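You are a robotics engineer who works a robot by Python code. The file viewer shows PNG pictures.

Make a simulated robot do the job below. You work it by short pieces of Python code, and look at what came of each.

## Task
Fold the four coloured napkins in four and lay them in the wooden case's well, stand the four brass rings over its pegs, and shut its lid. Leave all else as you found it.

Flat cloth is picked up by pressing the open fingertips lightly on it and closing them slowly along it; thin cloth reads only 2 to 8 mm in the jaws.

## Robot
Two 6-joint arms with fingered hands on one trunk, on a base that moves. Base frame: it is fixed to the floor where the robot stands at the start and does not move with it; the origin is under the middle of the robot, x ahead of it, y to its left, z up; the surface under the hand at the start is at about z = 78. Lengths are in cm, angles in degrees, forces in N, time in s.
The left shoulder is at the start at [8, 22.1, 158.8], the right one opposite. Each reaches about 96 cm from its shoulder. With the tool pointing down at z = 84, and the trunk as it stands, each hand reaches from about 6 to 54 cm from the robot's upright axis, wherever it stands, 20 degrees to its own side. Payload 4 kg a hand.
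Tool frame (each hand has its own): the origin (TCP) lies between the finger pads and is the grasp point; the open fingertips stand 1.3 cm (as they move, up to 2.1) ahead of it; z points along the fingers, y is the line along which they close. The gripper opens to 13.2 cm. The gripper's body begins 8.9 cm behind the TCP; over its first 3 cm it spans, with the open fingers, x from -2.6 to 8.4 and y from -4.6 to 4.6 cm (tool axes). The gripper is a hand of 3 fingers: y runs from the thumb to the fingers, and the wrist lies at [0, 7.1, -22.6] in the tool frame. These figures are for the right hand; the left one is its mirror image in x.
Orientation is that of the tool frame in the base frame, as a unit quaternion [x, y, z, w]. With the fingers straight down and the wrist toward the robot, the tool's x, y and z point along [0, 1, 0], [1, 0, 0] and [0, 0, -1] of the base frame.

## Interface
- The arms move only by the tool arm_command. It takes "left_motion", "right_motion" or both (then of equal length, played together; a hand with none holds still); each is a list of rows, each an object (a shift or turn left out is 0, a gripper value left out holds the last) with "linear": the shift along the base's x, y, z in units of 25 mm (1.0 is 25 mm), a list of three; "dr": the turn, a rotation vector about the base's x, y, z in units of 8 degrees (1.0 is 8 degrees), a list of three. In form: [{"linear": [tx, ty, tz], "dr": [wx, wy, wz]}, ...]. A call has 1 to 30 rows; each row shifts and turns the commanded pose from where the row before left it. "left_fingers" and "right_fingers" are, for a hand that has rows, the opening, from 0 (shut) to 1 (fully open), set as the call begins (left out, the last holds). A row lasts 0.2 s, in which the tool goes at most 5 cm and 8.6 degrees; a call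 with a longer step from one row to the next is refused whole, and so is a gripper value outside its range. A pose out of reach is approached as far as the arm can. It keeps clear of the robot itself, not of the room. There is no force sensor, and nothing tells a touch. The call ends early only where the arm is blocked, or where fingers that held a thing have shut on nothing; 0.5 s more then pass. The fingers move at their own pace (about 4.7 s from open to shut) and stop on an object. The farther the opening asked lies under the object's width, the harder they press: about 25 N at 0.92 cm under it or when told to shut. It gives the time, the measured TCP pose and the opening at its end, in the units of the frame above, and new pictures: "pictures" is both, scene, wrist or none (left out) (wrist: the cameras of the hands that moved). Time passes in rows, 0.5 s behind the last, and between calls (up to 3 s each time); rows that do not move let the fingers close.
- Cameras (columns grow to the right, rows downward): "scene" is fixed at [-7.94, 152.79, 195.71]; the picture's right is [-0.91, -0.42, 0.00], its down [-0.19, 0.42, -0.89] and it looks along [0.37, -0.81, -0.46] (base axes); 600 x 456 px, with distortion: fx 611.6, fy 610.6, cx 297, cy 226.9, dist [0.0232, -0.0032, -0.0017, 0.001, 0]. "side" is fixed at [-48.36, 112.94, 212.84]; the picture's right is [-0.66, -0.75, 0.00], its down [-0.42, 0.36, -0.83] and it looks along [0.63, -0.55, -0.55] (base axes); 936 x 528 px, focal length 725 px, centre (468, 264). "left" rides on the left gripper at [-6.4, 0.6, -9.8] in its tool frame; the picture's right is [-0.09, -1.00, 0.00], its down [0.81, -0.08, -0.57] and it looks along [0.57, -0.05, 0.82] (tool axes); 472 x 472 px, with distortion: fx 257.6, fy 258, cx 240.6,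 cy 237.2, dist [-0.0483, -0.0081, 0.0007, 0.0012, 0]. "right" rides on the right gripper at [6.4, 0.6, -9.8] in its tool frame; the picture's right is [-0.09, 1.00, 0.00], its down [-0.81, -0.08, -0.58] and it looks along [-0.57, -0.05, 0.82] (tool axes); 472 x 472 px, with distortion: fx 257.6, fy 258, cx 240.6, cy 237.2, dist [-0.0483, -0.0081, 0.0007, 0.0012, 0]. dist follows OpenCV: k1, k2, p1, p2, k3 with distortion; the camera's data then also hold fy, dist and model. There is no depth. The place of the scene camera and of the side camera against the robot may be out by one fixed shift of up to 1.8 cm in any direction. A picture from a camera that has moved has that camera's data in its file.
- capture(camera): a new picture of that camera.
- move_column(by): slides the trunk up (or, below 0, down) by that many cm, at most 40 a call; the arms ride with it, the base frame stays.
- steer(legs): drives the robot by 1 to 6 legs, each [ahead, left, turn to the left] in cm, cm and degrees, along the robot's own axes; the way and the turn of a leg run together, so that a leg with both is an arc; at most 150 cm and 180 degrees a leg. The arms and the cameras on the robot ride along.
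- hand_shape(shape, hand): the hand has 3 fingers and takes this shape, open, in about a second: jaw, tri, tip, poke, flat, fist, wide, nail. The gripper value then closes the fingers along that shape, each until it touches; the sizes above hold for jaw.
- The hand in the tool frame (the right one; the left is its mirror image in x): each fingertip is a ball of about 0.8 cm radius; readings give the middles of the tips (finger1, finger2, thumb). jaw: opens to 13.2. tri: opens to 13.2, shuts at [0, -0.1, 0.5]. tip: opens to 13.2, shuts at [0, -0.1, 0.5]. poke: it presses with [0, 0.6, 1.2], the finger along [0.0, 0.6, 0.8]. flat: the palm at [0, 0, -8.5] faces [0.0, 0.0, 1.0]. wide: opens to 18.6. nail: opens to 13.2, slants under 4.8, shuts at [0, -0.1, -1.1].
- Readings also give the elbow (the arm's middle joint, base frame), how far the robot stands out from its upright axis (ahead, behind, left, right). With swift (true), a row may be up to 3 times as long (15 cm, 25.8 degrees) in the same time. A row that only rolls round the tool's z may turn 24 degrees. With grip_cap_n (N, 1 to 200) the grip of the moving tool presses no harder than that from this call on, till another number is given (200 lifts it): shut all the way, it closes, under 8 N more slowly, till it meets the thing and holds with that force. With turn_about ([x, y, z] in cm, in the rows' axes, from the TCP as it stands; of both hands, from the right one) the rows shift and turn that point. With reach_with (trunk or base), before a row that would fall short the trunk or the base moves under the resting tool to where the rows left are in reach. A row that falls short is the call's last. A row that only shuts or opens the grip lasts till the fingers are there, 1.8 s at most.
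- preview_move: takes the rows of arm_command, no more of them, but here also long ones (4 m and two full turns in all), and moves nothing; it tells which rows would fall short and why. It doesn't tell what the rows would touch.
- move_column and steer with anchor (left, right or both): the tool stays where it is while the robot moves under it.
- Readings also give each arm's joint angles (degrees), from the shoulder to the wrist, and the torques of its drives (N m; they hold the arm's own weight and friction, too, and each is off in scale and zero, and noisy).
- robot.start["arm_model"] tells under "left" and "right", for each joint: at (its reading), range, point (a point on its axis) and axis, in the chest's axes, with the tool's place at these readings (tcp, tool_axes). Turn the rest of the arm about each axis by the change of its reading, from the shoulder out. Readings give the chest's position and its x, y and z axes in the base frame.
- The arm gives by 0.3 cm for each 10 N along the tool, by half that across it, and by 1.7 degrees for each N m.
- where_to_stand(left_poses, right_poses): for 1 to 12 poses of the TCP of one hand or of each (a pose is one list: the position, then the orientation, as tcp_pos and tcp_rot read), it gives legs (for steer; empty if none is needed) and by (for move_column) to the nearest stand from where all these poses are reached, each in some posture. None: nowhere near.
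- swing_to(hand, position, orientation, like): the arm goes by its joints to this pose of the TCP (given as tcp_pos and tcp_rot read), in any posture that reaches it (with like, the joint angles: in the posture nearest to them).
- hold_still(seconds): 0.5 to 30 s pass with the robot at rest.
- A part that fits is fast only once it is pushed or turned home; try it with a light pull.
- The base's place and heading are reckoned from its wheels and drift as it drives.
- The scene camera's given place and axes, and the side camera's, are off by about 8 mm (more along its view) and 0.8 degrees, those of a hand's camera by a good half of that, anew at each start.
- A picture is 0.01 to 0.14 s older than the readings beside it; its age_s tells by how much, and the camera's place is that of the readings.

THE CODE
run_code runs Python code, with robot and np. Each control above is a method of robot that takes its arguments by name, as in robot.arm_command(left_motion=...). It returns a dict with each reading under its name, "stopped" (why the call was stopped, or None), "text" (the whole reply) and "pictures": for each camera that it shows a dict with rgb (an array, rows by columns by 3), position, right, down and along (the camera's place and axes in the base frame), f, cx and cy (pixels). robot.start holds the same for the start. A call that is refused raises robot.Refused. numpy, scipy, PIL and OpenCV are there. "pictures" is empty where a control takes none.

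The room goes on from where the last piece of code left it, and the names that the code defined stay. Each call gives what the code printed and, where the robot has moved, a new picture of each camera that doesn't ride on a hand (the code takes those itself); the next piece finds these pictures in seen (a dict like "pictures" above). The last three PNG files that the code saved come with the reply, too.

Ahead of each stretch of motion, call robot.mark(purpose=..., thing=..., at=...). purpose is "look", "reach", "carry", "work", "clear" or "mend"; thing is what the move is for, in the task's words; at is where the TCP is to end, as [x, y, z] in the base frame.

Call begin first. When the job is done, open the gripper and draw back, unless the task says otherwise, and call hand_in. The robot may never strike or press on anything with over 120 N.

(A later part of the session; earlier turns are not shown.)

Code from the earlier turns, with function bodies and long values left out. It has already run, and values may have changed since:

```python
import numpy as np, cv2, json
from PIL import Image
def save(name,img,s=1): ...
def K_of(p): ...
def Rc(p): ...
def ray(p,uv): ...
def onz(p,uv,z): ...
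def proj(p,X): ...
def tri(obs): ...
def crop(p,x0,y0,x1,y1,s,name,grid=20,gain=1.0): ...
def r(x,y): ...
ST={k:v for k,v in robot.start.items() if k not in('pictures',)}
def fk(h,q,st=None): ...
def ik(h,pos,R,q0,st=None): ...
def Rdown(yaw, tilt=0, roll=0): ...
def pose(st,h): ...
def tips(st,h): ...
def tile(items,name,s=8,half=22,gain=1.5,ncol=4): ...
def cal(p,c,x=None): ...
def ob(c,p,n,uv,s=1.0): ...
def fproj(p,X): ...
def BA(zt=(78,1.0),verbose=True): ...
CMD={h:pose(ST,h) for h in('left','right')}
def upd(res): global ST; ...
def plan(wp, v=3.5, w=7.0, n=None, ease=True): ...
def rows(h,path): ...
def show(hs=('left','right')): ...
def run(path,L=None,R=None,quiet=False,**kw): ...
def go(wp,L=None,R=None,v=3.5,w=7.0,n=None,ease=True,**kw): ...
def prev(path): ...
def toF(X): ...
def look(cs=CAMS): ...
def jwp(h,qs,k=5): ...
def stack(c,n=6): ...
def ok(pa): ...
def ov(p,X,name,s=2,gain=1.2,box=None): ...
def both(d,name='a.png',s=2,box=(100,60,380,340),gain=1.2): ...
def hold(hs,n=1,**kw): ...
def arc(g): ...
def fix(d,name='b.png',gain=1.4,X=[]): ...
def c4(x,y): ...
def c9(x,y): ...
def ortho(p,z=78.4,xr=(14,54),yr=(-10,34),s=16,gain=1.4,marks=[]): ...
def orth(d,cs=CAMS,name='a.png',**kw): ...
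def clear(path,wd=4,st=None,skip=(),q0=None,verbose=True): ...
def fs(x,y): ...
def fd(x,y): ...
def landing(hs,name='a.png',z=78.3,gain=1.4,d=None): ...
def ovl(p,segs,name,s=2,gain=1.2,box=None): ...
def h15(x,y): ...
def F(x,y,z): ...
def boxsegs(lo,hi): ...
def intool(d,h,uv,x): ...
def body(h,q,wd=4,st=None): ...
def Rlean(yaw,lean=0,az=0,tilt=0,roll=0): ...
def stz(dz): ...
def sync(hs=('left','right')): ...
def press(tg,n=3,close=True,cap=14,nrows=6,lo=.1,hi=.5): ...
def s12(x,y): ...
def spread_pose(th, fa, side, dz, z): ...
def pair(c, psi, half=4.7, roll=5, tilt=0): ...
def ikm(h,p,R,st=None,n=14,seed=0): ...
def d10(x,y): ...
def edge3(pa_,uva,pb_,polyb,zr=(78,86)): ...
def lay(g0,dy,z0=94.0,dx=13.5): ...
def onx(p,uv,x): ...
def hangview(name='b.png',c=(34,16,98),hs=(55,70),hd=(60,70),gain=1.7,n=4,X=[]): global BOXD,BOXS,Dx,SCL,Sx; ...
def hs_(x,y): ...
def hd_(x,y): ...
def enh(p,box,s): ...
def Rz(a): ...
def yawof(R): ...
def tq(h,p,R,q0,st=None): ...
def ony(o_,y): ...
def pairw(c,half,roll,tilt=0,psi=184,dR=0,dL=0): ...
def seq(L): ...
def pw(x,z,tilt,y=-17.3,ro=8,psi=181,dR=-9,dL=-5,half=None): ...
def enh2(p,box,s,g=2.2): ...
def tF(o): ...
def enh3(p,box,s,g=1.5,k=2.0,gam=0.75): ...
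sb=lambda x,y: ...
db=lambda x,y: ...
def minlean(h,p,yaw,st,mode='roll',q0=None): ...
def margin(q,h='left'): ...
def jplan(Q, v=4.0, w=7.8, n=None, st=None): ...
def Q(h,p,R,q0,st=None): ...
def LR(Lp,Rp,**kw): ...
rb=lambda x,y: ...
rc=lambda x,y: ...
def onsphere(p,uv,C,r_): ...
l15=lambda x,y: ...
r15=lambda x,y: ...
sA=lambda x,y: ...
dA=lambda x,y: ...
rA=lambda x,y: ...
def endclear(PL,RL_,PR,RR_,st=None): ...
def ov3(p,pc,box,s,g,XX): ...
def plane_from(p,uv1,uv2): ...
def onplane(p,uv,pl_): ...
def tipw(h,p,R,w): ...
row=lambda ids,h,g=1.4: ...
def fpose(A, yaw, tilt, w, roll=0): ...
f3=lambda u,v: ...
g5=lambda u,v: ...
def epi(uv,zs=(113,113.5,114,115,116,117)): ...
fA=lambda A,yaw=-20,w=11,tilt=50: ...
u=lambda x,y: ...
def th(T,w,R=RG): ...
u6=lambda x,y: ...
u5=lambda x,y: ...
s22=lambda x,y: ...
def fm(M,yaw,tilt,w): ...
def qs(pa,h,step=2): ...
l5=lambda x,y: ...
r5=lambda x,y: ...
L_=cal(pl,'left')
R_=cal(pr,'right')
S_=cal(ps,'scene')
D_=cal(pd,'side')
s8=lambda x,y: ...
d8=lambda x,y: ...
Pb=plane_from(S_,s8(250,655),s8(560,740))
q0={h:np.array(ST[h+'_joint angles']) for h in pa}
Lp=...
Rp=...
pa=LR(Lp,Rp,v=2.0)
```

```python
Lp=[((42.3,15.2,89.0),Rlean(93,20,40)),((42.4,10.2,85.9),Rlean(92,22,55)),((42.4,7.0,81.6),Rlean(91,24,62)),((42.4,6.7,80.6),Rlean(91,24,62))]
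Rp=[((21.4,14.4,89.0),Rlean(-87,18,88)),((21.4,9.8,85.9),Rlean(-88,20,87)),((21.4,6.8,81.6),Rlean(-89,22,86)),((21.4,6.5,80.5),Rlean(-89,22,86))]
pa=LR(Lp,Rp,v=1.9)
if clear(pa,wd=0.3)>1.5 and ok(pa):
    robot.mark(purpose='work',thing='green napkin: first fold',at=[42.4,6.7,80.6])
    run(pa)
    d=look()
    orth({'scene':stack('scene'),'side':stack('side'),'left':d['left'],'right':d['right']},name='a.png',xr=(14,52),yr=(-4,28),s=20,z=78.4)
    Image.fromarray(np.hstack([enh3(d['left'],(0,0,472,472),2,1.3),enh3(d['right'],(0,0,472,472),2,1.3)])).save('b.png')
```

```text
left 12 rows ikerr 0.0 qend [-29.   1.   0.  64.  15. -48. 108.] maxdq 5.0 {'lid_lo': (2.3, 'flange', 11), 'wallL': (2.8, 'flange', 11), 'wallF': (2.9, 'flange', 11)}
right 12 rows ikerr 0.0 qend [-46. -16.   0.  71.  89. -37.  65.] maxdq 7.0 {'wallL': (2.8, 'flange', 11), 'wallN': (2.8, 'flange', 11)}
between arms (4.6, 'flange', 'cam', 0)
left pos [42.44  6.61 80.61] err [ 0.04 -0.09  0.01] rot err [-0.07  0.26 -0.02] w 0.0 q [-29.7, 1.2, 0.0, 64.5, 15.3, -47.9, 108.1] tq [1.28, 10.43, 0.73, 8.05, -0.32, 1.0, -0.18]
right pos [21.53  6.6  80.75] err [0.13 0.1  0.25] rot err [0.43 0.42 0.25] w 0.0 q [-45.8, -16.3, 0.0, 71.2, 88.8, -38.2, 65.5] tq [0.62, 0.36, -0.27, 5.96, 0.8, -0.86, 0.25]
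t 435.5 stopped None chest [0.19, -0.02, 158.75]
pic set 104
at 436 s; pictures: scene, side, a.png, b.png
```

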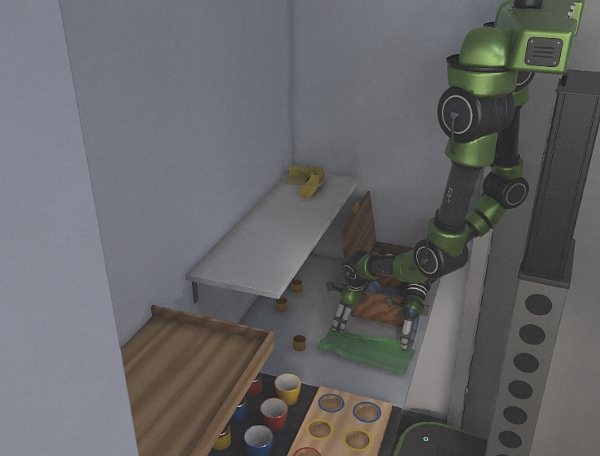

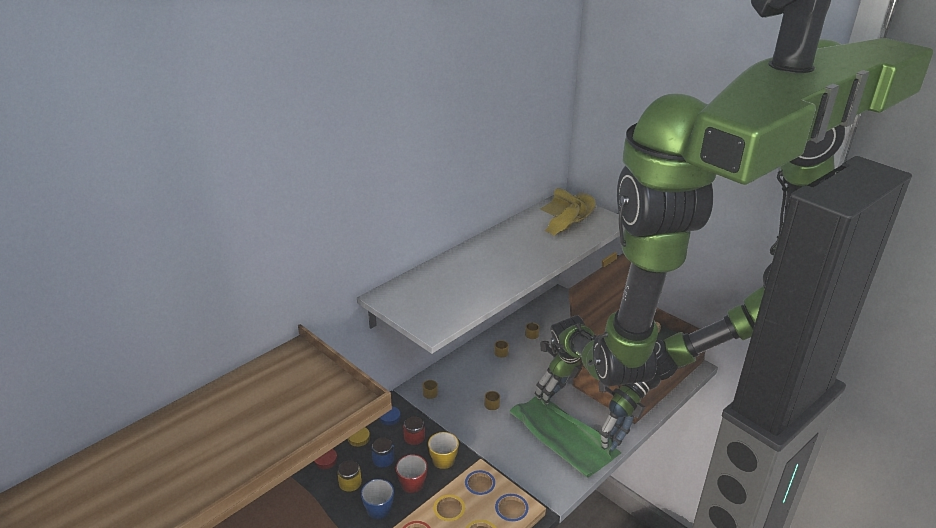

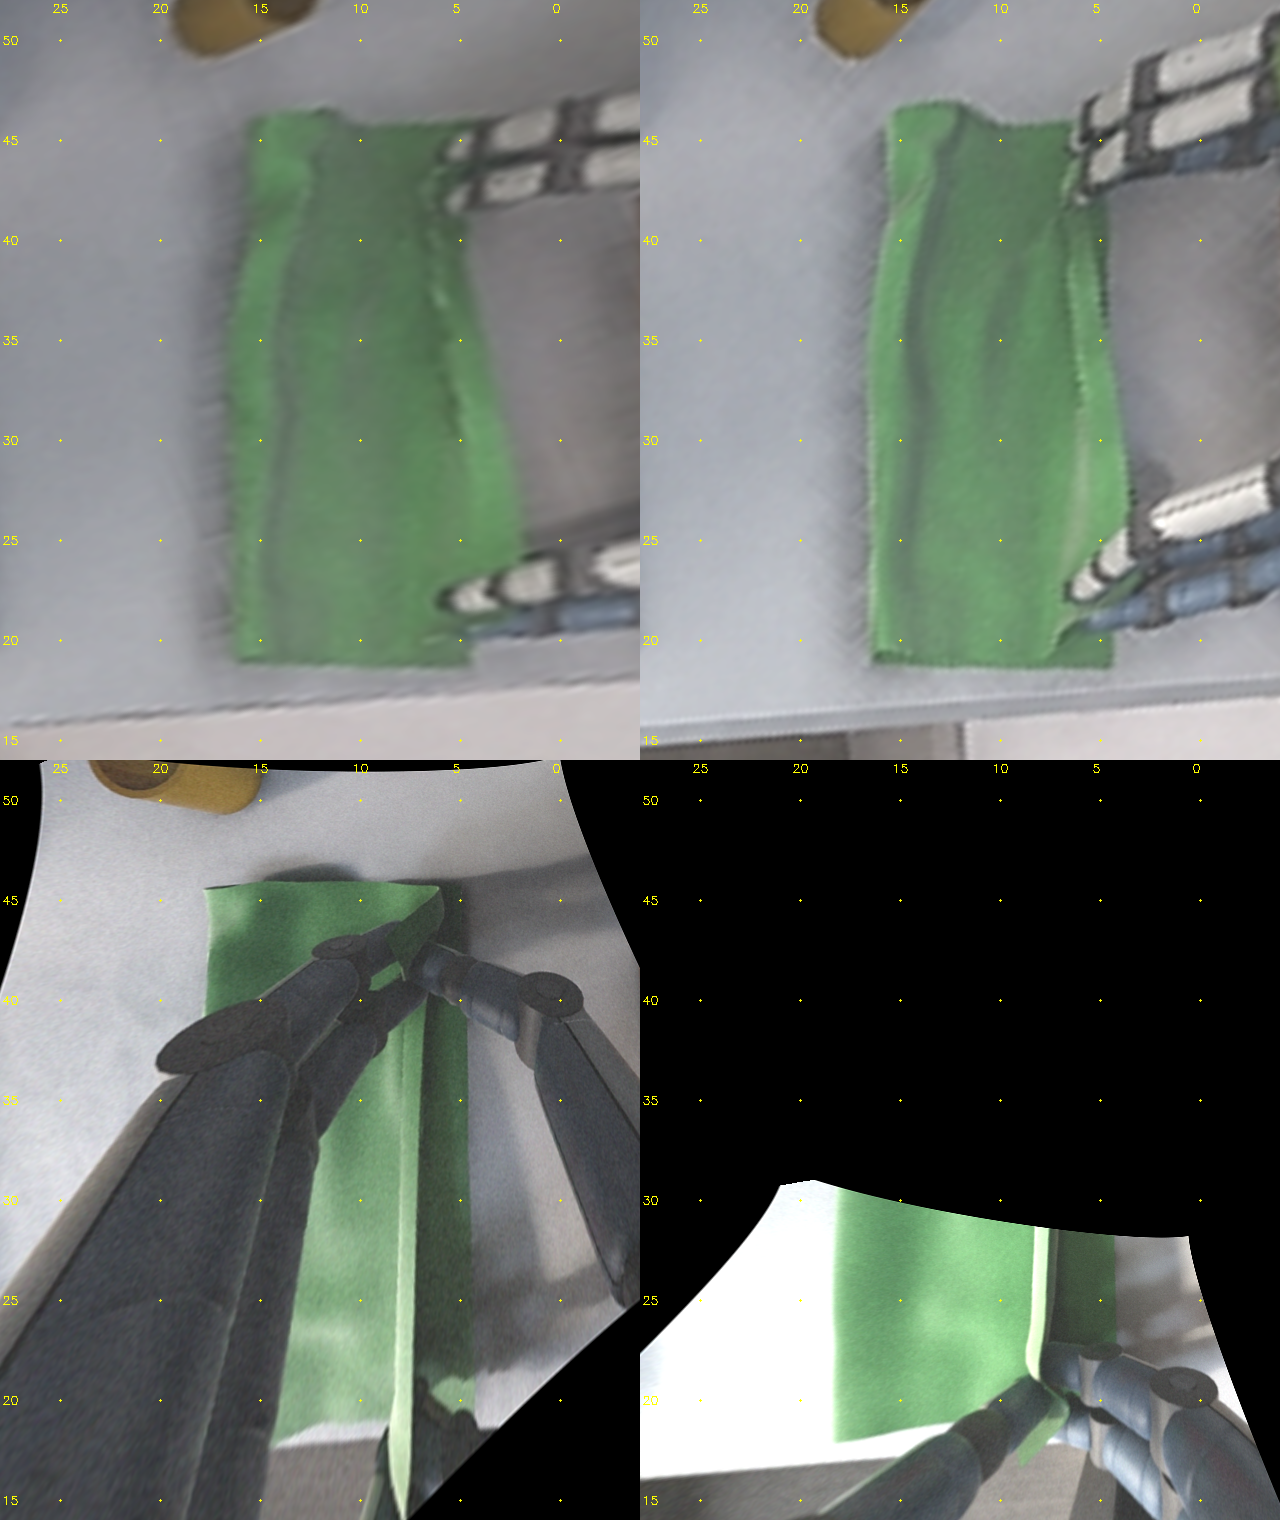

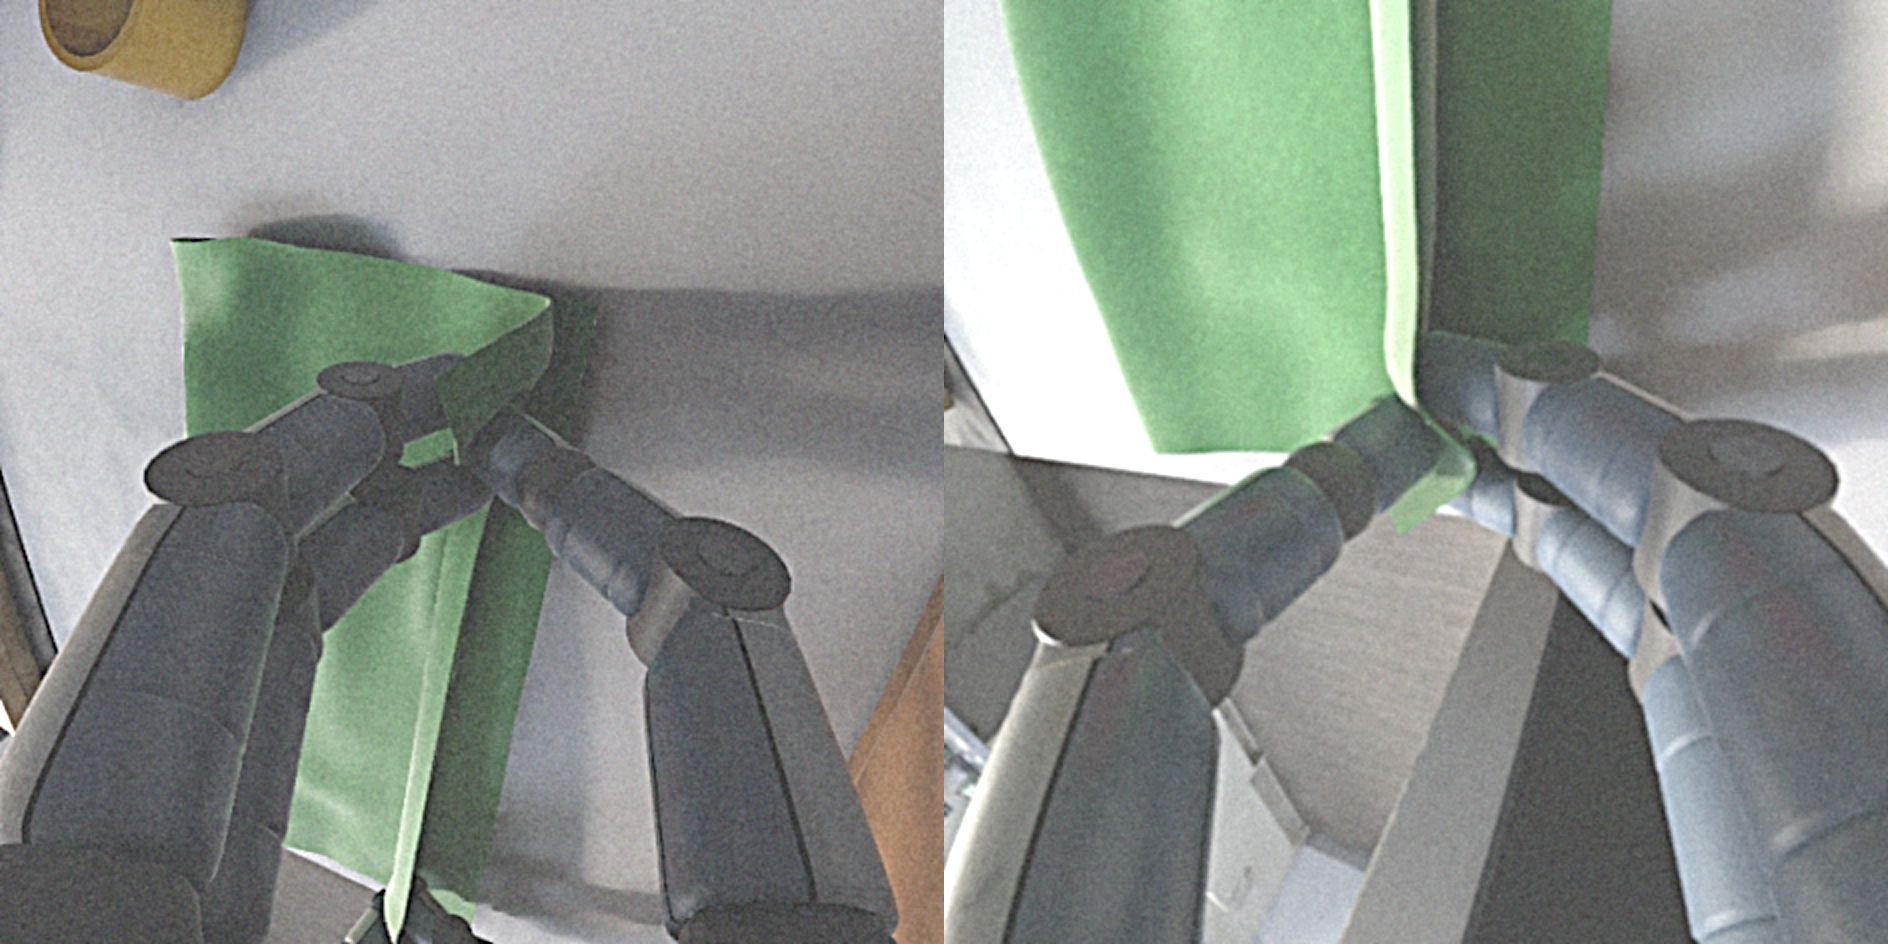

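```python
Lp1=[((42.5,6.6,80.6),Rlean(91,10,30))];Rp1=[((21.4,6.4,80.5),Rlean(-89,8,80))]
Lp2=[((42.6,4.6,80.6),Rlean(91,9,-20)),((42.6,2.9,80.8),Rlean(91,11,-45))];Rp2=[((21.4,4.4,80.5),Rlean(-89,3,20)),((21.4,2.4,80.6),Rlean(-89,6,-70))]
for a_,b_ in zip(Lp1+Lp2,Rp1+Rp2): print(tipw('left',*a_,2.2).tolist(),tipw('right',*b_,2.2).tolist())
pa=LR(Lp1+Lp2,Rp1+Rp2,n=9)
print(clear(pa,wd=2.2),ok(pa))
```

```text
[[41.3, 8.6, 80.1], [43.7, 8.6, 80.5], [42.6, 4.7, 80.0]] [[22.6, 4.6, 79.8], [20.2, 4.5, 79.7], [21.4, 8.4, 80.4]]
[[41.5, 6.5, 79.8], [43.8, 6.5, 80.2], [42.7, 2.6, 80.3]] [[22.7, 2.5, 80.0], [20.3, 2.4, 79.9], [21.4, 6.4, 80.1]]
[[41.5, 4.7, 79.9], [43.8, 4.8, 80.2], [42.7, 0.9, 80.7]] [[22.6, 0.4, 80.3], [20.2, 0.4, 80.3], [21.4, 4.3, 80.0]]
left 9 rows ikerr 0.0 qend [-16.   1.   0.  61.  57. -54.  72.] maxdq 7.0 {'lid_lo': (2.5, 'flange', 0), 'wallL': (2.0, 'tb', 8), 'wallF': (2.0, 'tb', 8)}
right 9 rows ikerr 0.0 qend [-57. -15.   0.  80.  28. -38. 127.] maxdq 10.0 {'wallL': (2.8, 'f1', 8), 'wallN': (2.8, 'f1', 8)}
between arms (6.3, 'flange', 'cam', 0)
2.0161485201628504 True
at 436 s; pictures: scene, side
```

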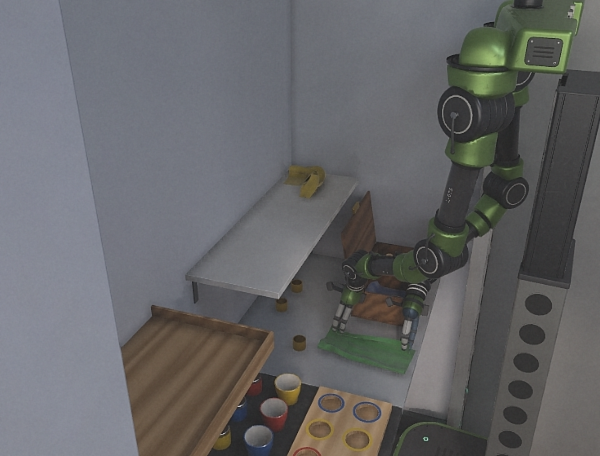

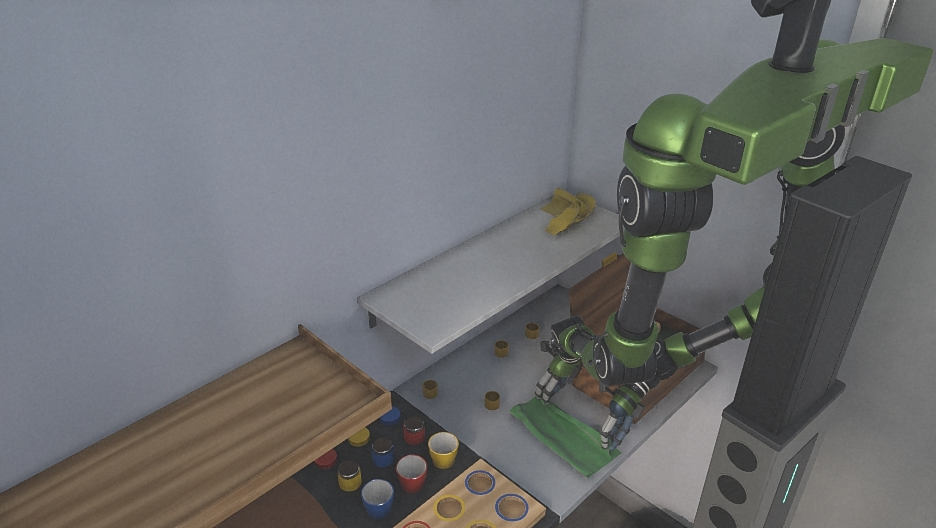

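```python
robot.mark(purpose='clear',thing='green napkin: let go and smooth its edge',at=[42.6,2.9,80.8])
pa=LR(Lp1,Rp1,n=3)
if ok(pa): run({h:[CMD[h]]+pa[h] for h in pa},L=2.3,R=2.3,quiet=True)
d1=look(['left','right'])
Image.fromarray(np.hstack([enh3(d1['left'],(0,0,472,472),2,1.3),enh3(d1['right'],(0,0,472,472),2,1.3)])).save('b.png')
print(tips(ST,'left'),tips(ST,'right'),ST['stopped'])
```

```text
pic set 105
[[43.75  8.57 80.46]
 [41.35  8.6  80.12]
 [42.61  4.51 80.1 ]] [[22.72  4.7  79.84]
 [20.24  4.63 79.88]
 [21.46  8.63 80.56]] None
at 438 s; pictures: scene, side, b.png
```

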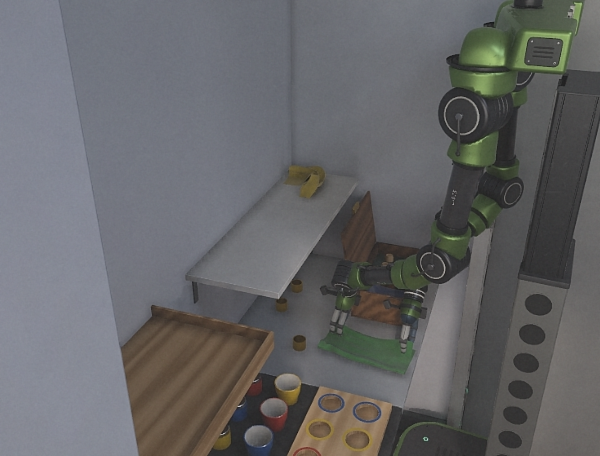

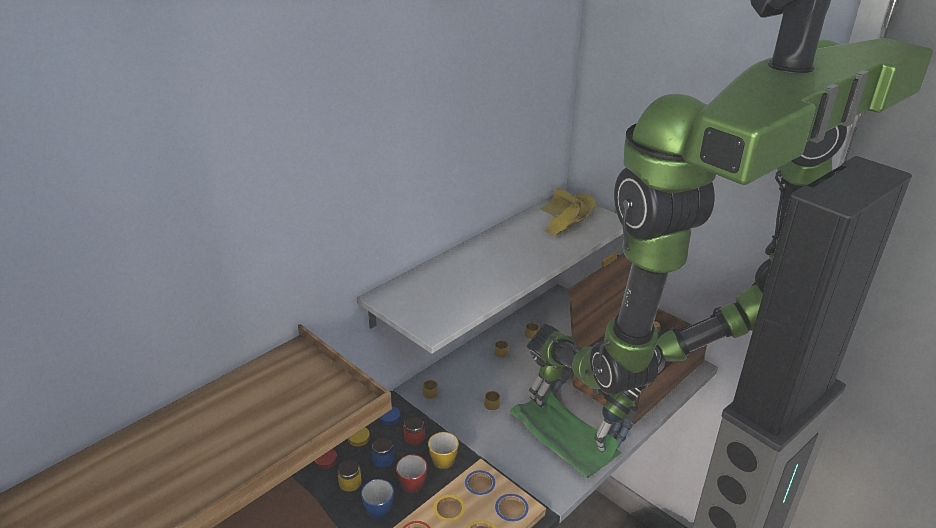

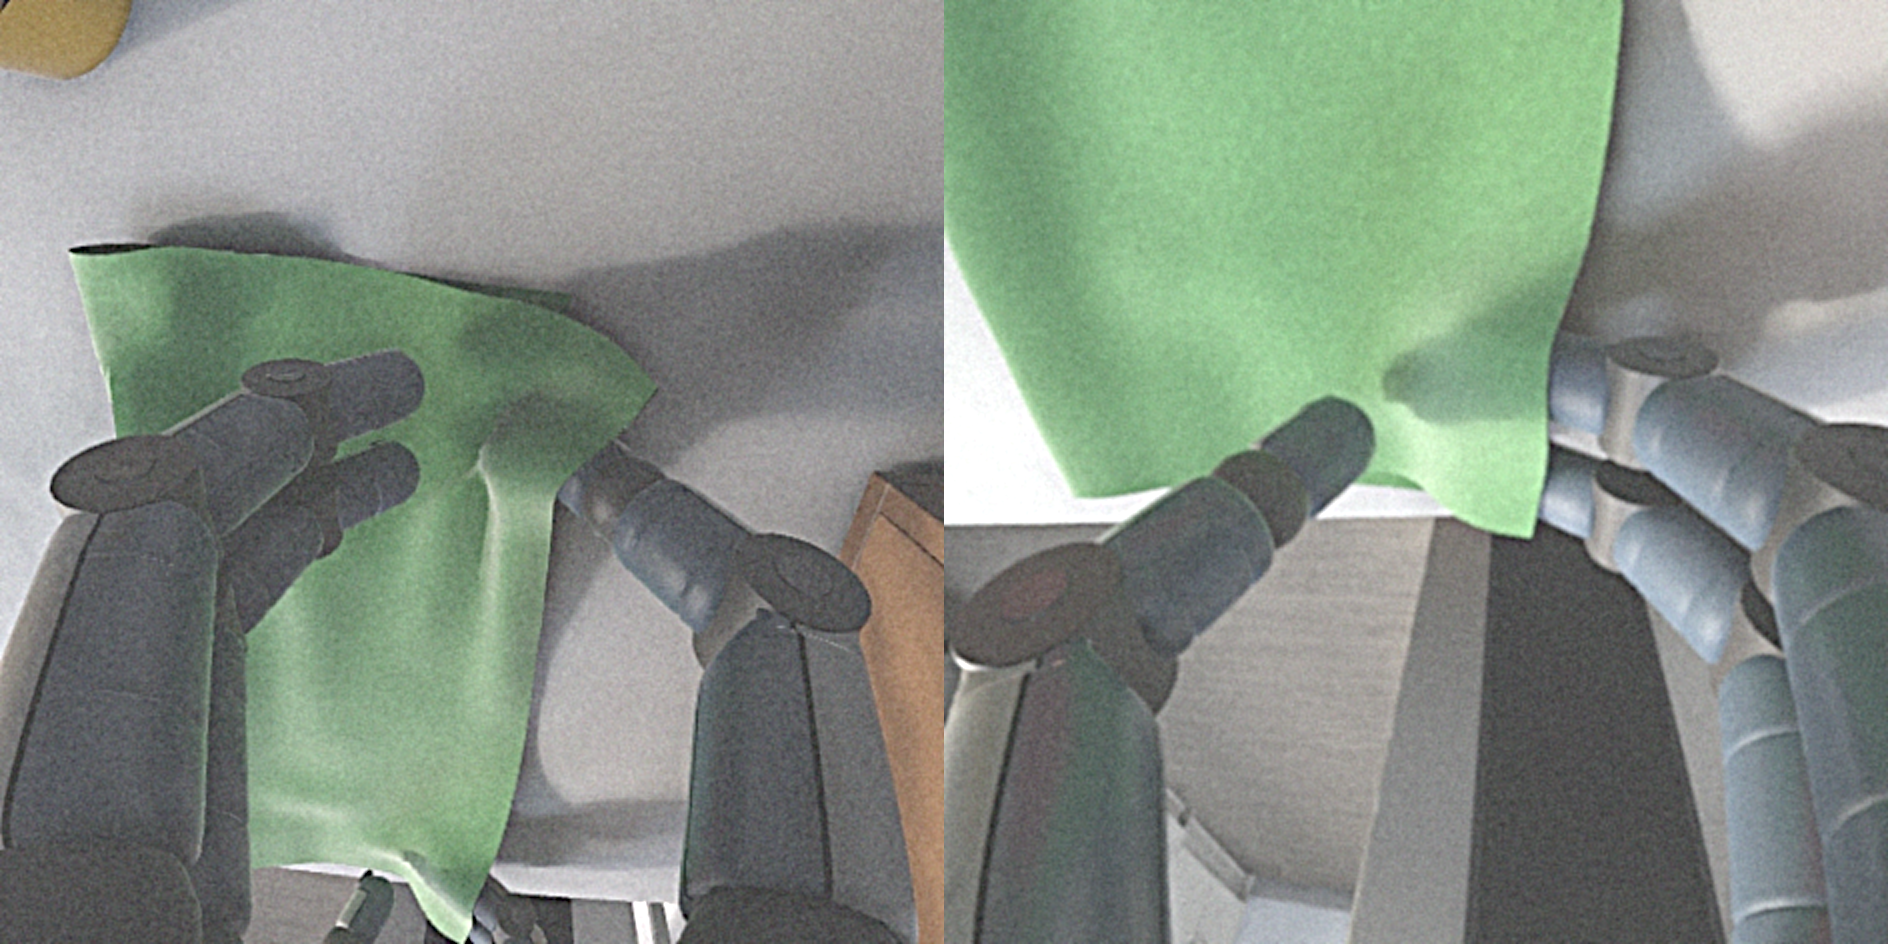

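```python
pa=LR([((42.6,4.0,80.8),Rlean(91,9,-10))],[((21.4,3.7,80.7),Rlean(-89,4,20))],n=3)
if clear(pa,wd=2.3)>1 and ok(pa): run(pa,quiet=True)
cG=np.array([31.8,10.7,0]);psiG=180.5
HOV=pairw(cG+[0,0,83.0],4.3,6,2.5,psiG)
Lp=[((42,6,85.5),Rlean(86,10,0)),((37,20,86.5),Rlean(10,18,0)),((34,21.5,87),Rlean(-80,10,0)),((32.2,18,85.5),Rlean(-152,4,-60)),HOV['left']]
Rp=[((21.6,3.8,86),Rlean(-84,5,60)),((23.5,3,90),Rlean(5,18,55)),((28,2,90),Rlean(90,14,50)),((31.5,3.8,86.5),Rlean(160,7,80)),HOV['right']]
pa=LR(Lp,Rp,w=8.2,v=4)
print(clear(pa,wd=5.2),ok(pa))
d=look()
orth({'scene':stack('scene'),'side':stack('side'),'left':d['left'],'right':d['right']},name='a.png',xr=(14,52),yr=(-4,24),s=20,z=78.5)
```

```text
left 3 rows ikerr 0.0 qend [-18.  -0.   0.  64.  49. -52.  79.] maxdq 3.0 {'wallL': (2.6, 'tb', 2), 'wallF': (2.6, 'tb', 2), 'lid_lo': (3.4, 'tb', 2)}
right 3 rows ikerr 0.0 qend [-56. -16.   0.  80.  39. -32. 117.] maxdq 7.0 {'wallL': (3.6, 'fb', 2), 'wallN': (3.6, 'fb', 2)}
between arms (7.0, 'flange', 'cam', 0)
left 42 rows ikerr 0.0 qend [ -15.  -24.    0.   90.  -10.  -29. -156.] maxdq 12.0 {'lid_lo': (2.8, 'tb', 0), 'wallL': (2.2, 'tb', 0), 'wallF': (2.2, 'tb', 0)}
right 42 rows ikerr 0.0 qend [ -56.   -4.    0.   74.  -37.  -49. -103.] maxdq 7.0 {'wallL': (2.4, 'th', 26), 'wallN': (2.6, 'fb', 1)}
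between arms (1.3, 'wrist', 'wrist', 31)
1.3 True
pic set 106
at 439 s; pictures: scene, side, a.png
```

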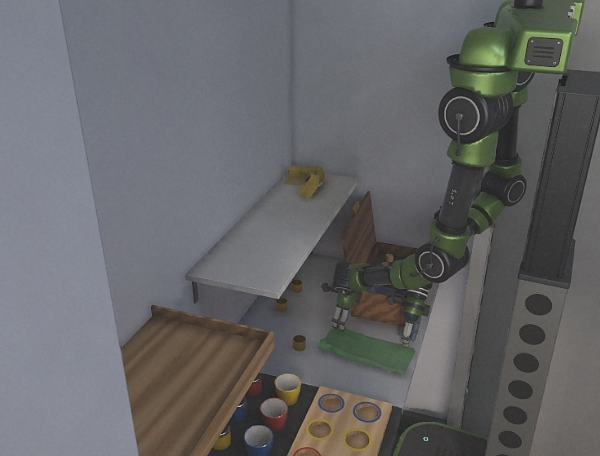

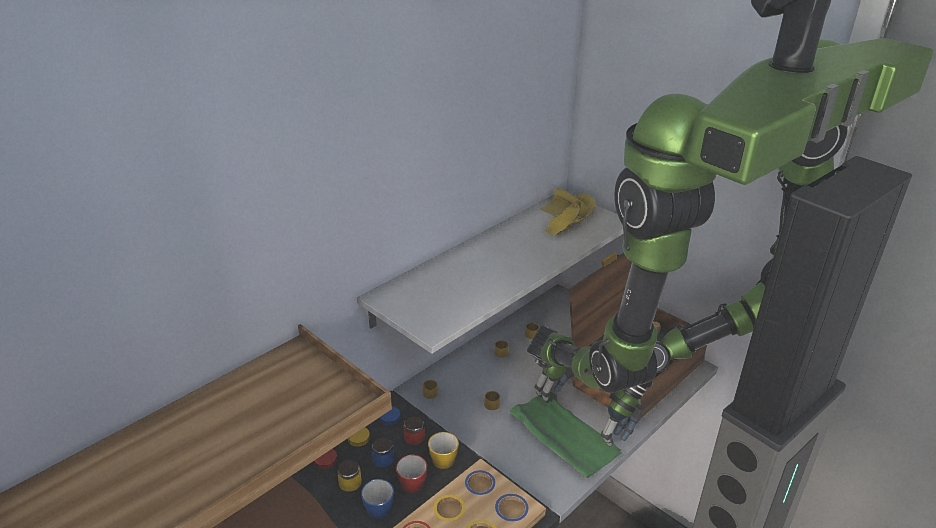

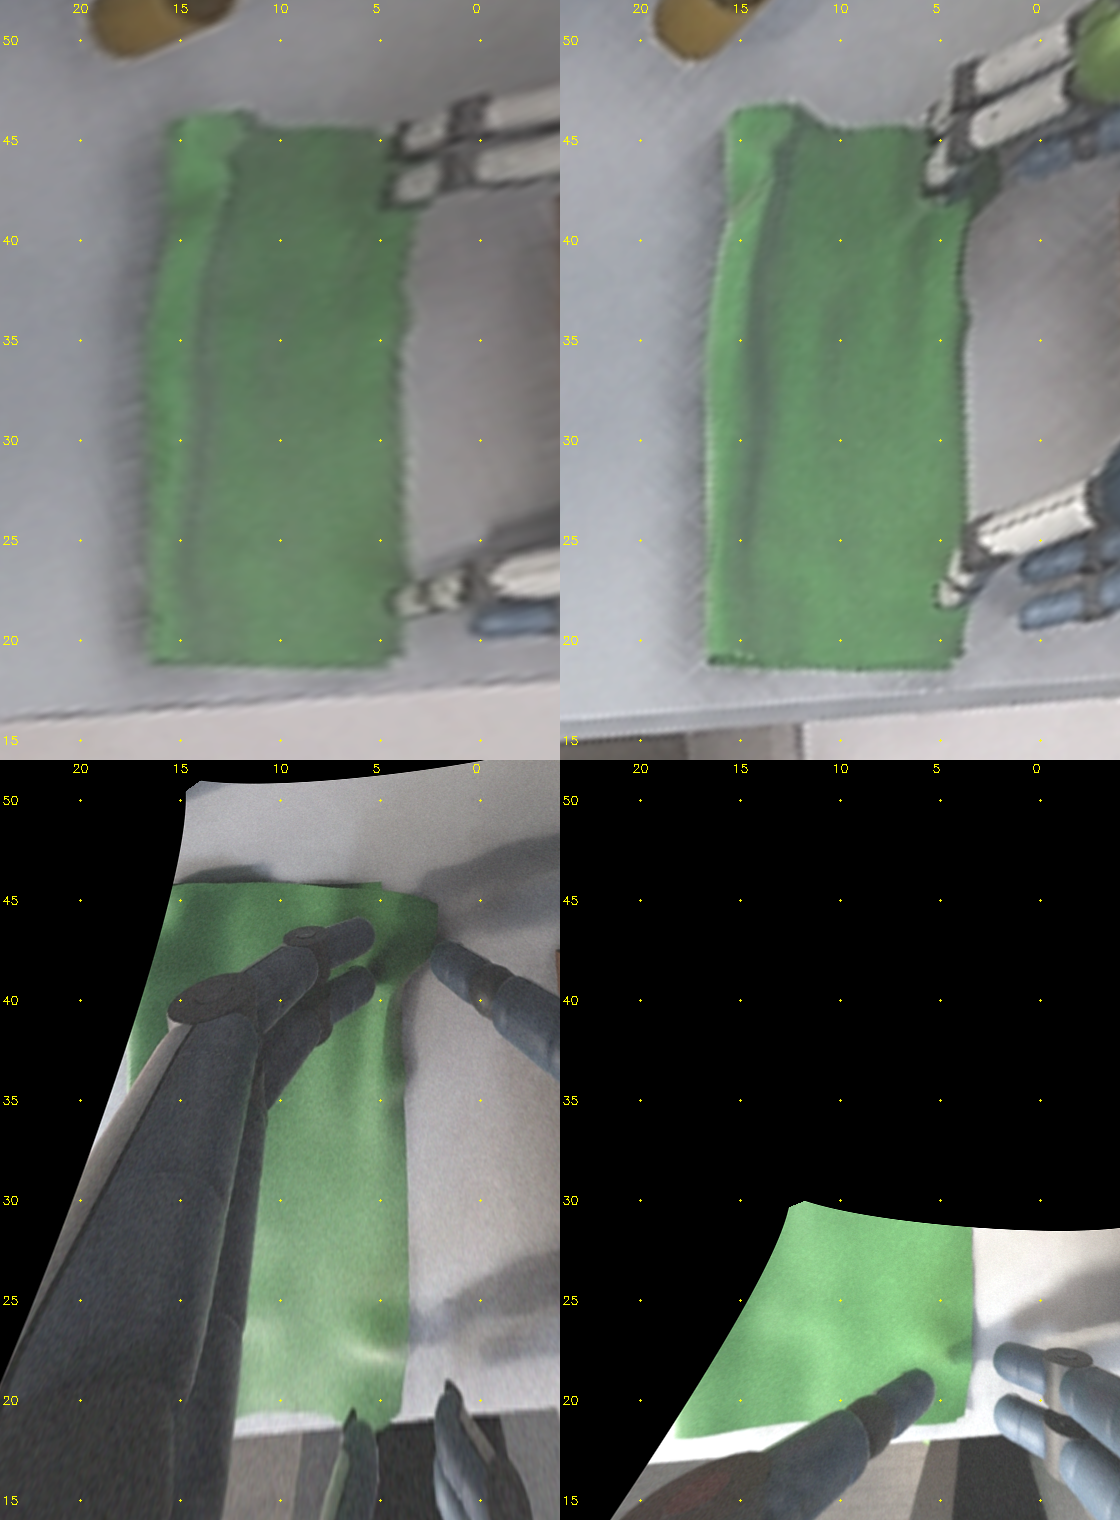

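```python
import inspect
c_=clear(pa,wd=5.2); print(c_, ok(pa))
print([ (np.round(p,1)) for p,R in pa['left'][::4]])
print([ (np.round(p,1)) for p,R in pa['right'][::4]])
if c_>1:
    robot.mark(purpose='reach',thing='green napkin',at=[31.8,10.7,79.2])
    run(pa,L=5.2,R=5.2)
    d=look()
    orth(d,name='a.png',xr=(12,52),yr=(-4,26),s=14,z=78.6)
```

```text
left 42 rows ikerr 0.0 qend [ -15.  -24.    0.   90.  -10.  -29. -156.] maxdq 12.0 {'lid_lo': (2.8, 'tb', 0), 'wallL': (2.2, 'tb', 0), 'wallF': (2.2, 'tb', 0)}
right 42 rows ikerr 0.0 qend [ -56.   -4.    0.   74.  -37.  -49. -103.] maxdq 7.0 {'wallL': (2.4, 'th', 26), 'wallN': (2.6, 'fb', 1)}
between arms (1.3, 'wrist', 'wrist', 31)
1.3 True
[array([42.5,  4.5, 82.1]), array([40.9,  9.5, 85.9]), array([39.2, 15.1, 86.3]), array([37.6, 19.2, 86.4]), array([36.4, 20.4, 86.6]), array([35.4, 21.1, 86.8]), array([34.5, 21.4, 87. ]), array([33.7, 21.4, 86.9]), array([32.9, 20.1, 86.5]), array([32.2, 18.1, 85.6]), array([31.8, 15.3, 83.3])]
[array([21.4,  3.7, 82.2]), array([21.9,  3.7, 87.7]), array([22.5,  3.5, 89.3]), array([23.1,  3.1, 89.9]), array([24.1,  2.8, 90. ]), array([25.5,  2.4, 90. ]), array([27.1,  2.1, 90. ]), array([28.7,  2.1, 89.9]), array([30.3,  2.7, 88.6]), array([31.5,  3.7, 86.6]), array([31.8,  6.1, 83.4])]
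left pos [31.77 15.03 83.02] err [0.01 0.03 0.02] rot err [-0.15 -0.2   0.03] w 5.15 q [-15.2, -23.8, 0.0, 90.3, -10.4, -28.9, -154.6] tq [0.27, 0.09, 0.62, 7.4, -0.17, 0.45, 0.2]
right pos [31.89  6.5  83.14] err [0.05 0.1  0.14] rot err [ 0.42 -0.34  0.09] w 5.18 q [-55.8, -5.0, 0.0, 75.1, -37.4, -48.4, -102.4] tq [0.68, 5.23, -0.51, 7.74, -0.34, 0.15, 0.09]
t 448.5 stopped None chest [0.12, 0.06, 158.75]
pic set 107
at 449 s; pictures: scene, side, a.png
```

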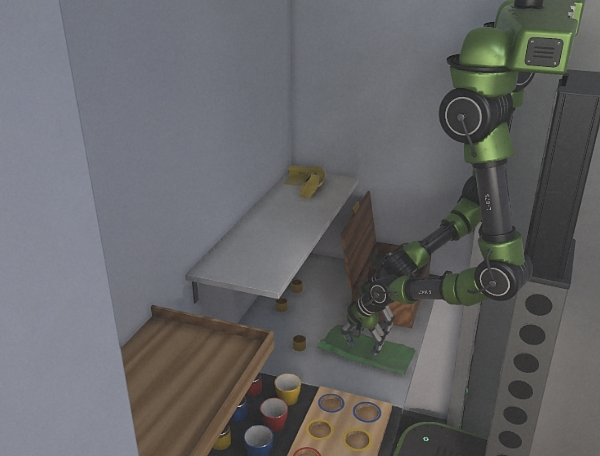

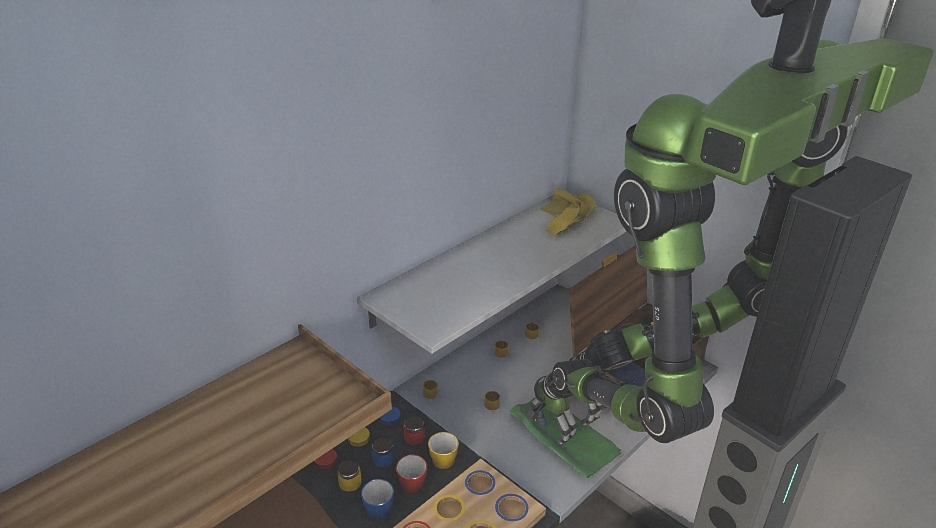

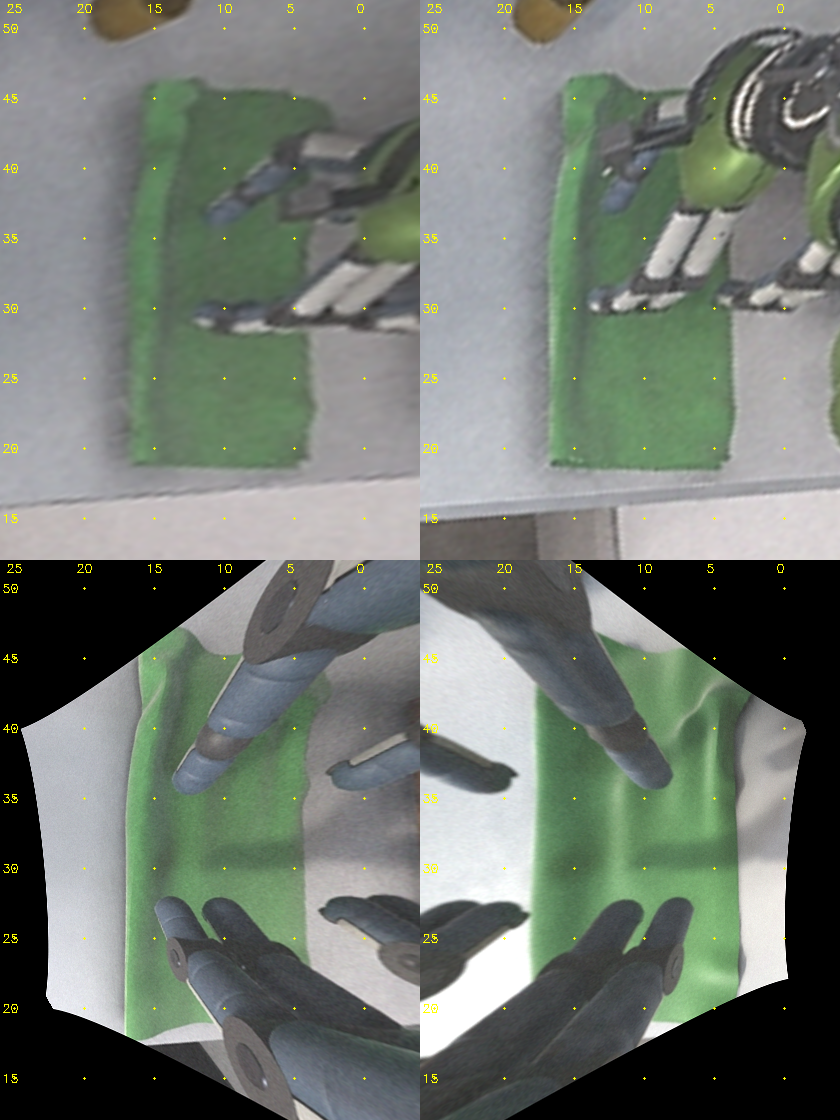

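```python
cG=np.array([31.8,10.8,0.])
tg=pairw(cG+[0,0,79.15],3.95,6,2.5,psiG)
pa=plan({h:[tg[h]] for h in tg},n=4)
print(clear(pa,wd=5.2))
robot.mark(purpose='work',thing='green napkin',at=[31.8,10.8,79.15])
if press(tg,n=4,close=False,lo=.2,hi=.8):
    hold(['left','right'],8,L=0,R=0,grip_cap_n=14)
d=look()
orth(d,name='a.png',xr=(12,52),yr=(-4,26),s=14,z=78.6)
Image.fromarray(np.hstack([d['left']['rgb'],d['right']['rgb']])).resize((1416,708)).save('b.png')
```

```text
left 4 rows ikerr 0.0 qend [ -16.  -20.    0.   80.  -13.  -23. -151.] maxdq 3.0 {}
right 4 rows ikerr 0.0 qend [-56.  -0.   0.  62. -42. -43. -95.] maxdq 4.0 {'wallL': (2.2, 'cam', 2)}
between arms (1.6, 'flange', 'flange', 3)
1.6
left pos [31.9  14.8  79.58] err [0.13 0.05 0.43] rot err [ 0.02 -0.85  0.06] w 5.11 q [-15.9, -20.7, 0.0, 81.1, -14.6, -22.7, -149.8] tq [0.17, -2.01, 0.75, 3.78, 0.01, -0.14, 0.32]
right pos [31.88  6.94 79.59] err [0.05 0.09 0.44] rot err [ 0.34 -0.9  -0.02] w 5.18 q [-56.5, -1.1, 0.0, 63.9, -42.9, -43.3, -94.6] tq [0.41, 4.17, -0.36, 4.3, 0.41, 0.12, 0.1]
t 449.9 stopped None chest [-0.07, 0.01, 158.78]
give {'left': 0.4382087998700203, 'right': 0.4298322519253056}
left pos [31.79 14.71 79.53] err [ 0.02 -0.04  0.38] rot err [-0.07 -0.28  0.03] w 0.22 q [-16.0, -20.6, 0.0, 81.2, -14.0, -23.3, -150.2] tq [1.1, -1.44, 0.99, 3.34, -0.56, 0.02, -0.01]
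right pos [31.87  7.07 79.6 ] err [0.04 0.22 0.45] rot err [ 0.5  -0.41  0.  ] w 0.0 q [-56.4, -1.0, 0.0, 63.9, -42.2, -43.3, -95.2] tq [1.12, 3.03, -0.82, 4.26, -0.05, -0.32, -0.22]
t 454.5 stopped None chest [-0.02, 0.03, 158.75]
pic set 108
at 455 s; pictures: scene, side, a.png, b.png
```

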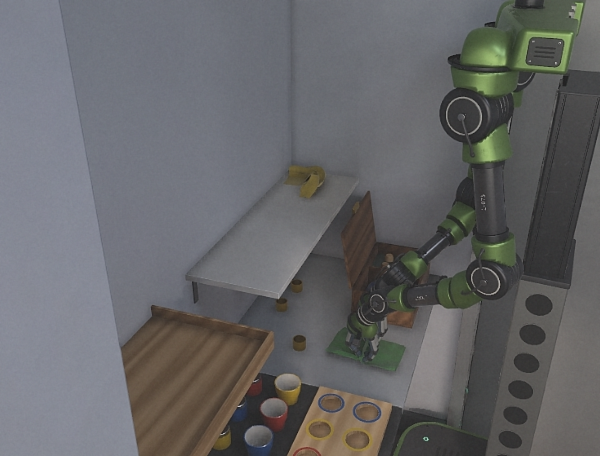

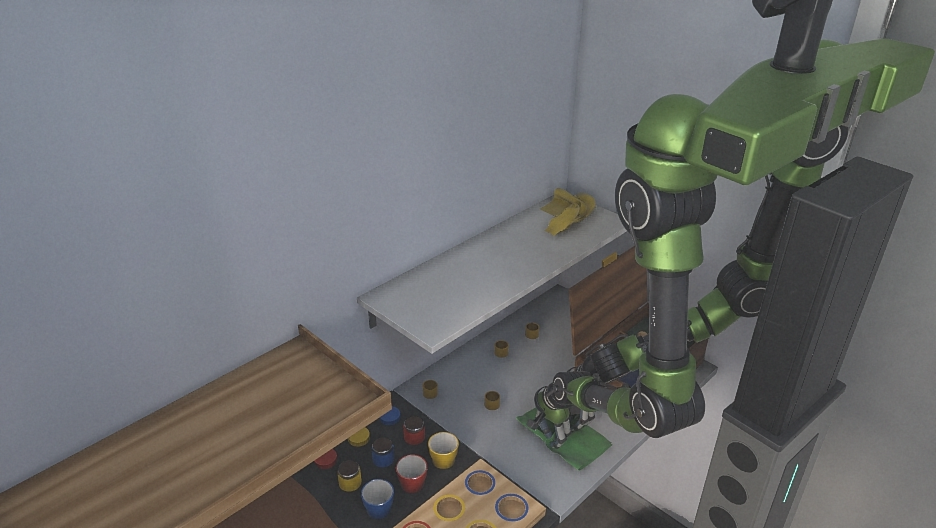

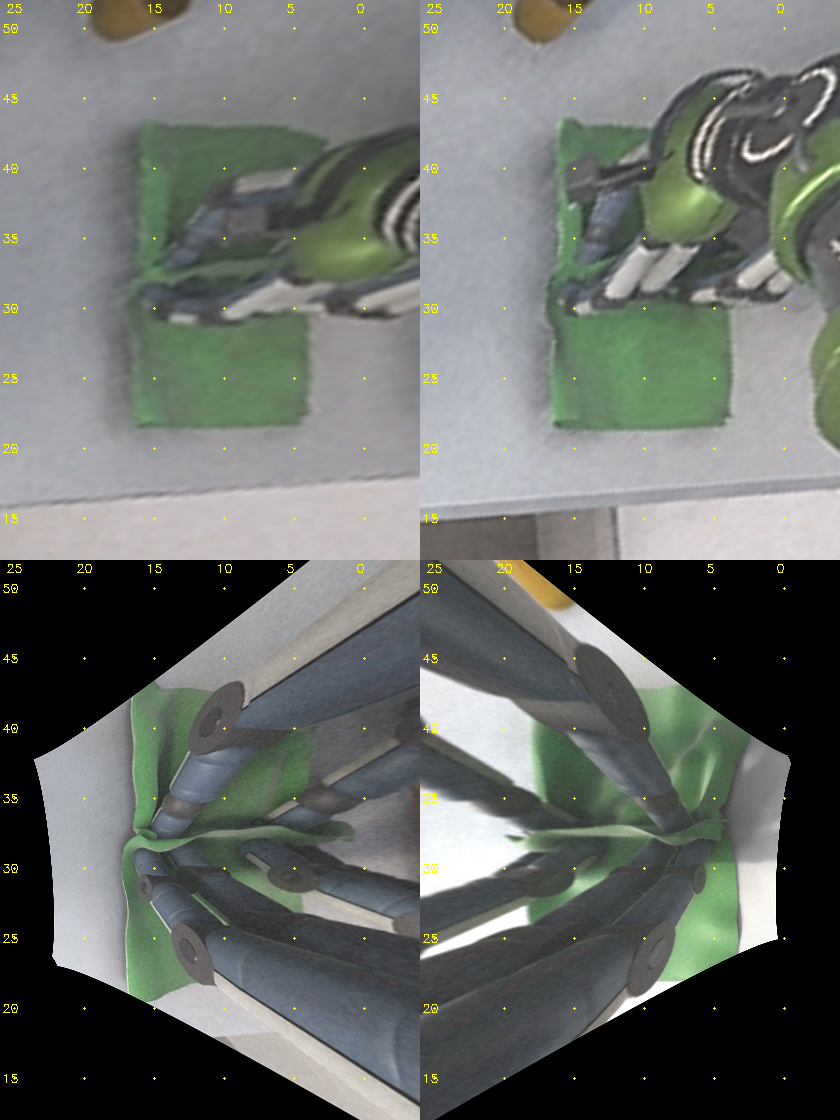

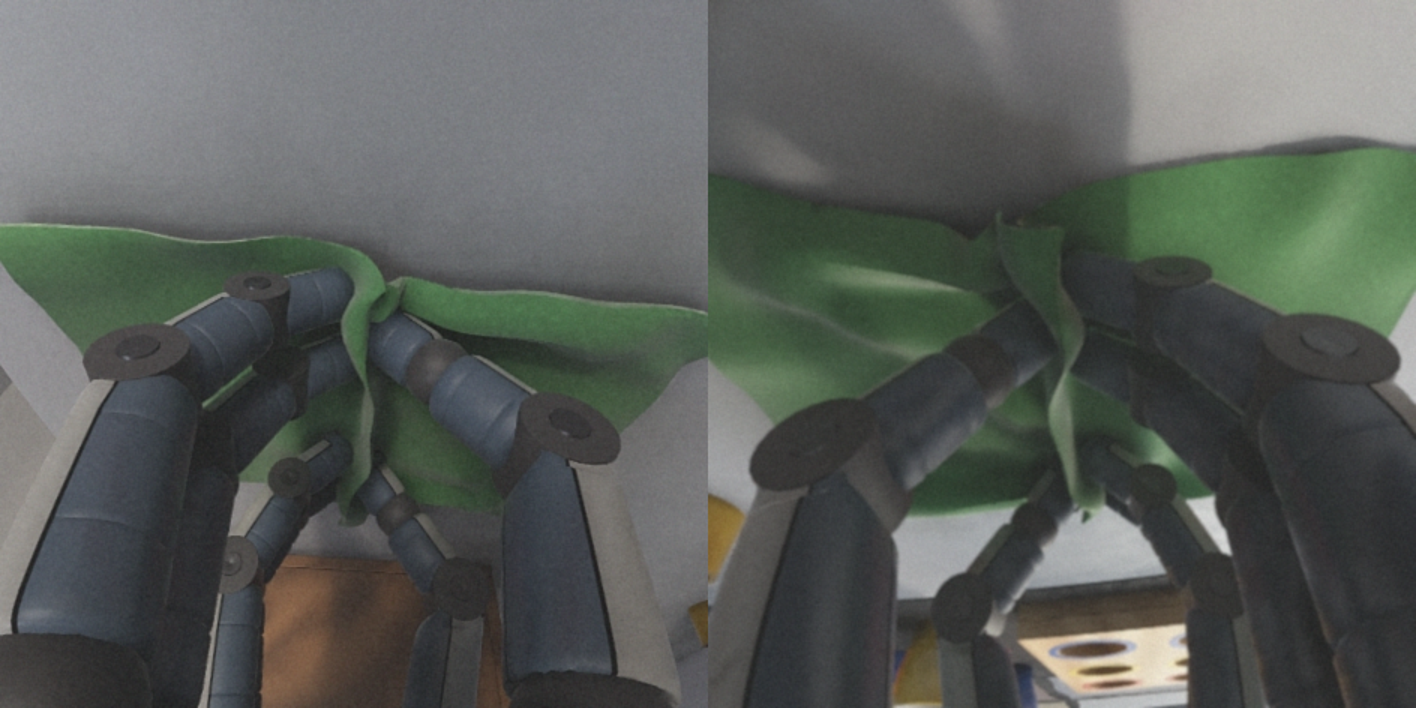

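```python
for h in ('left','right'):
    ft=ST[h+'_fingertips'];print(h,ft)
print(ST['text'])
orth(d,cs=('side','scene'),name='c.png',xr=(16,48),yr=(-2,22),s=26,z=78.4)
```

```text
left [[-1.21, 0.81, 0.4], [1.18, 0.4, 0.61], [0.01, -1.02, 0.36]]
right [[1.17, 0.38, 0.47], [-1.19, 0.36, 0.63], [0.02, -1.24, 0.35]]
time: 454.5
left_tcp_pos: [31.79, 14.71, 79.53]
left_tcp_rot: [0.71, -0.702, 0.024, 0.051]
left_gripper_width: 0.22
left_shape: jaw
left_fingertips: [[-1.21, 0.81, 0.4], [1.18, 0.4, 0.61], [0.01, -1.02, 0.36]]
left_joint angles: [-16.0, -20.6, 0.0, 81.2, -14.0, -23.3, -150.2]
left_joint torques: [1.1, -1.44, 0.99, 3.34, -0.56, 0.02, -0.01]
left_elbow: [-1.3, 24.7, 122.3]
right_tcp_pos: [31.87, 7.07, 79.6]
right_tcp_rot: [0.708, -0.703, -0.053, -0.027]
right_gripper_width: 0.0
right_shape: jaw
right_fingertips: [[1.17, 0.38, 0.47], [-1.19, 0.36, 0.63], [0.02, -1.24, 0.35]]
right_joint angles: [-56.4, -1.0, 0.0, 63.9, -42.2, -43.3, -95.2]
right_joint torques: [1.12, 3.03, -0.82, 4.26, -0.05, -0.32, -0.22]
right_elbow: [9.7, -19.5, 121.2]
left joints allow a turn about the tool's z of: [0.0, 0.0]
right joints allow a turn about the tool's z of: [40.0, -30.0]
trunk travel left (down, up): [-84.0, 0.0]
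robot x, y, heading: [-0.27, 0.23, 0.4]
stands out: [38.0, 29.0, 31.0, 32.0]
chest position: [-0.02, 0.03, 158.75]
chest axes: [[1.0, 0.0, 0.0002], [0.0, 1.0, -0.0002], [-0.0002, 0.0002, 1.0]]
at 455 s; pictures: c.png
```

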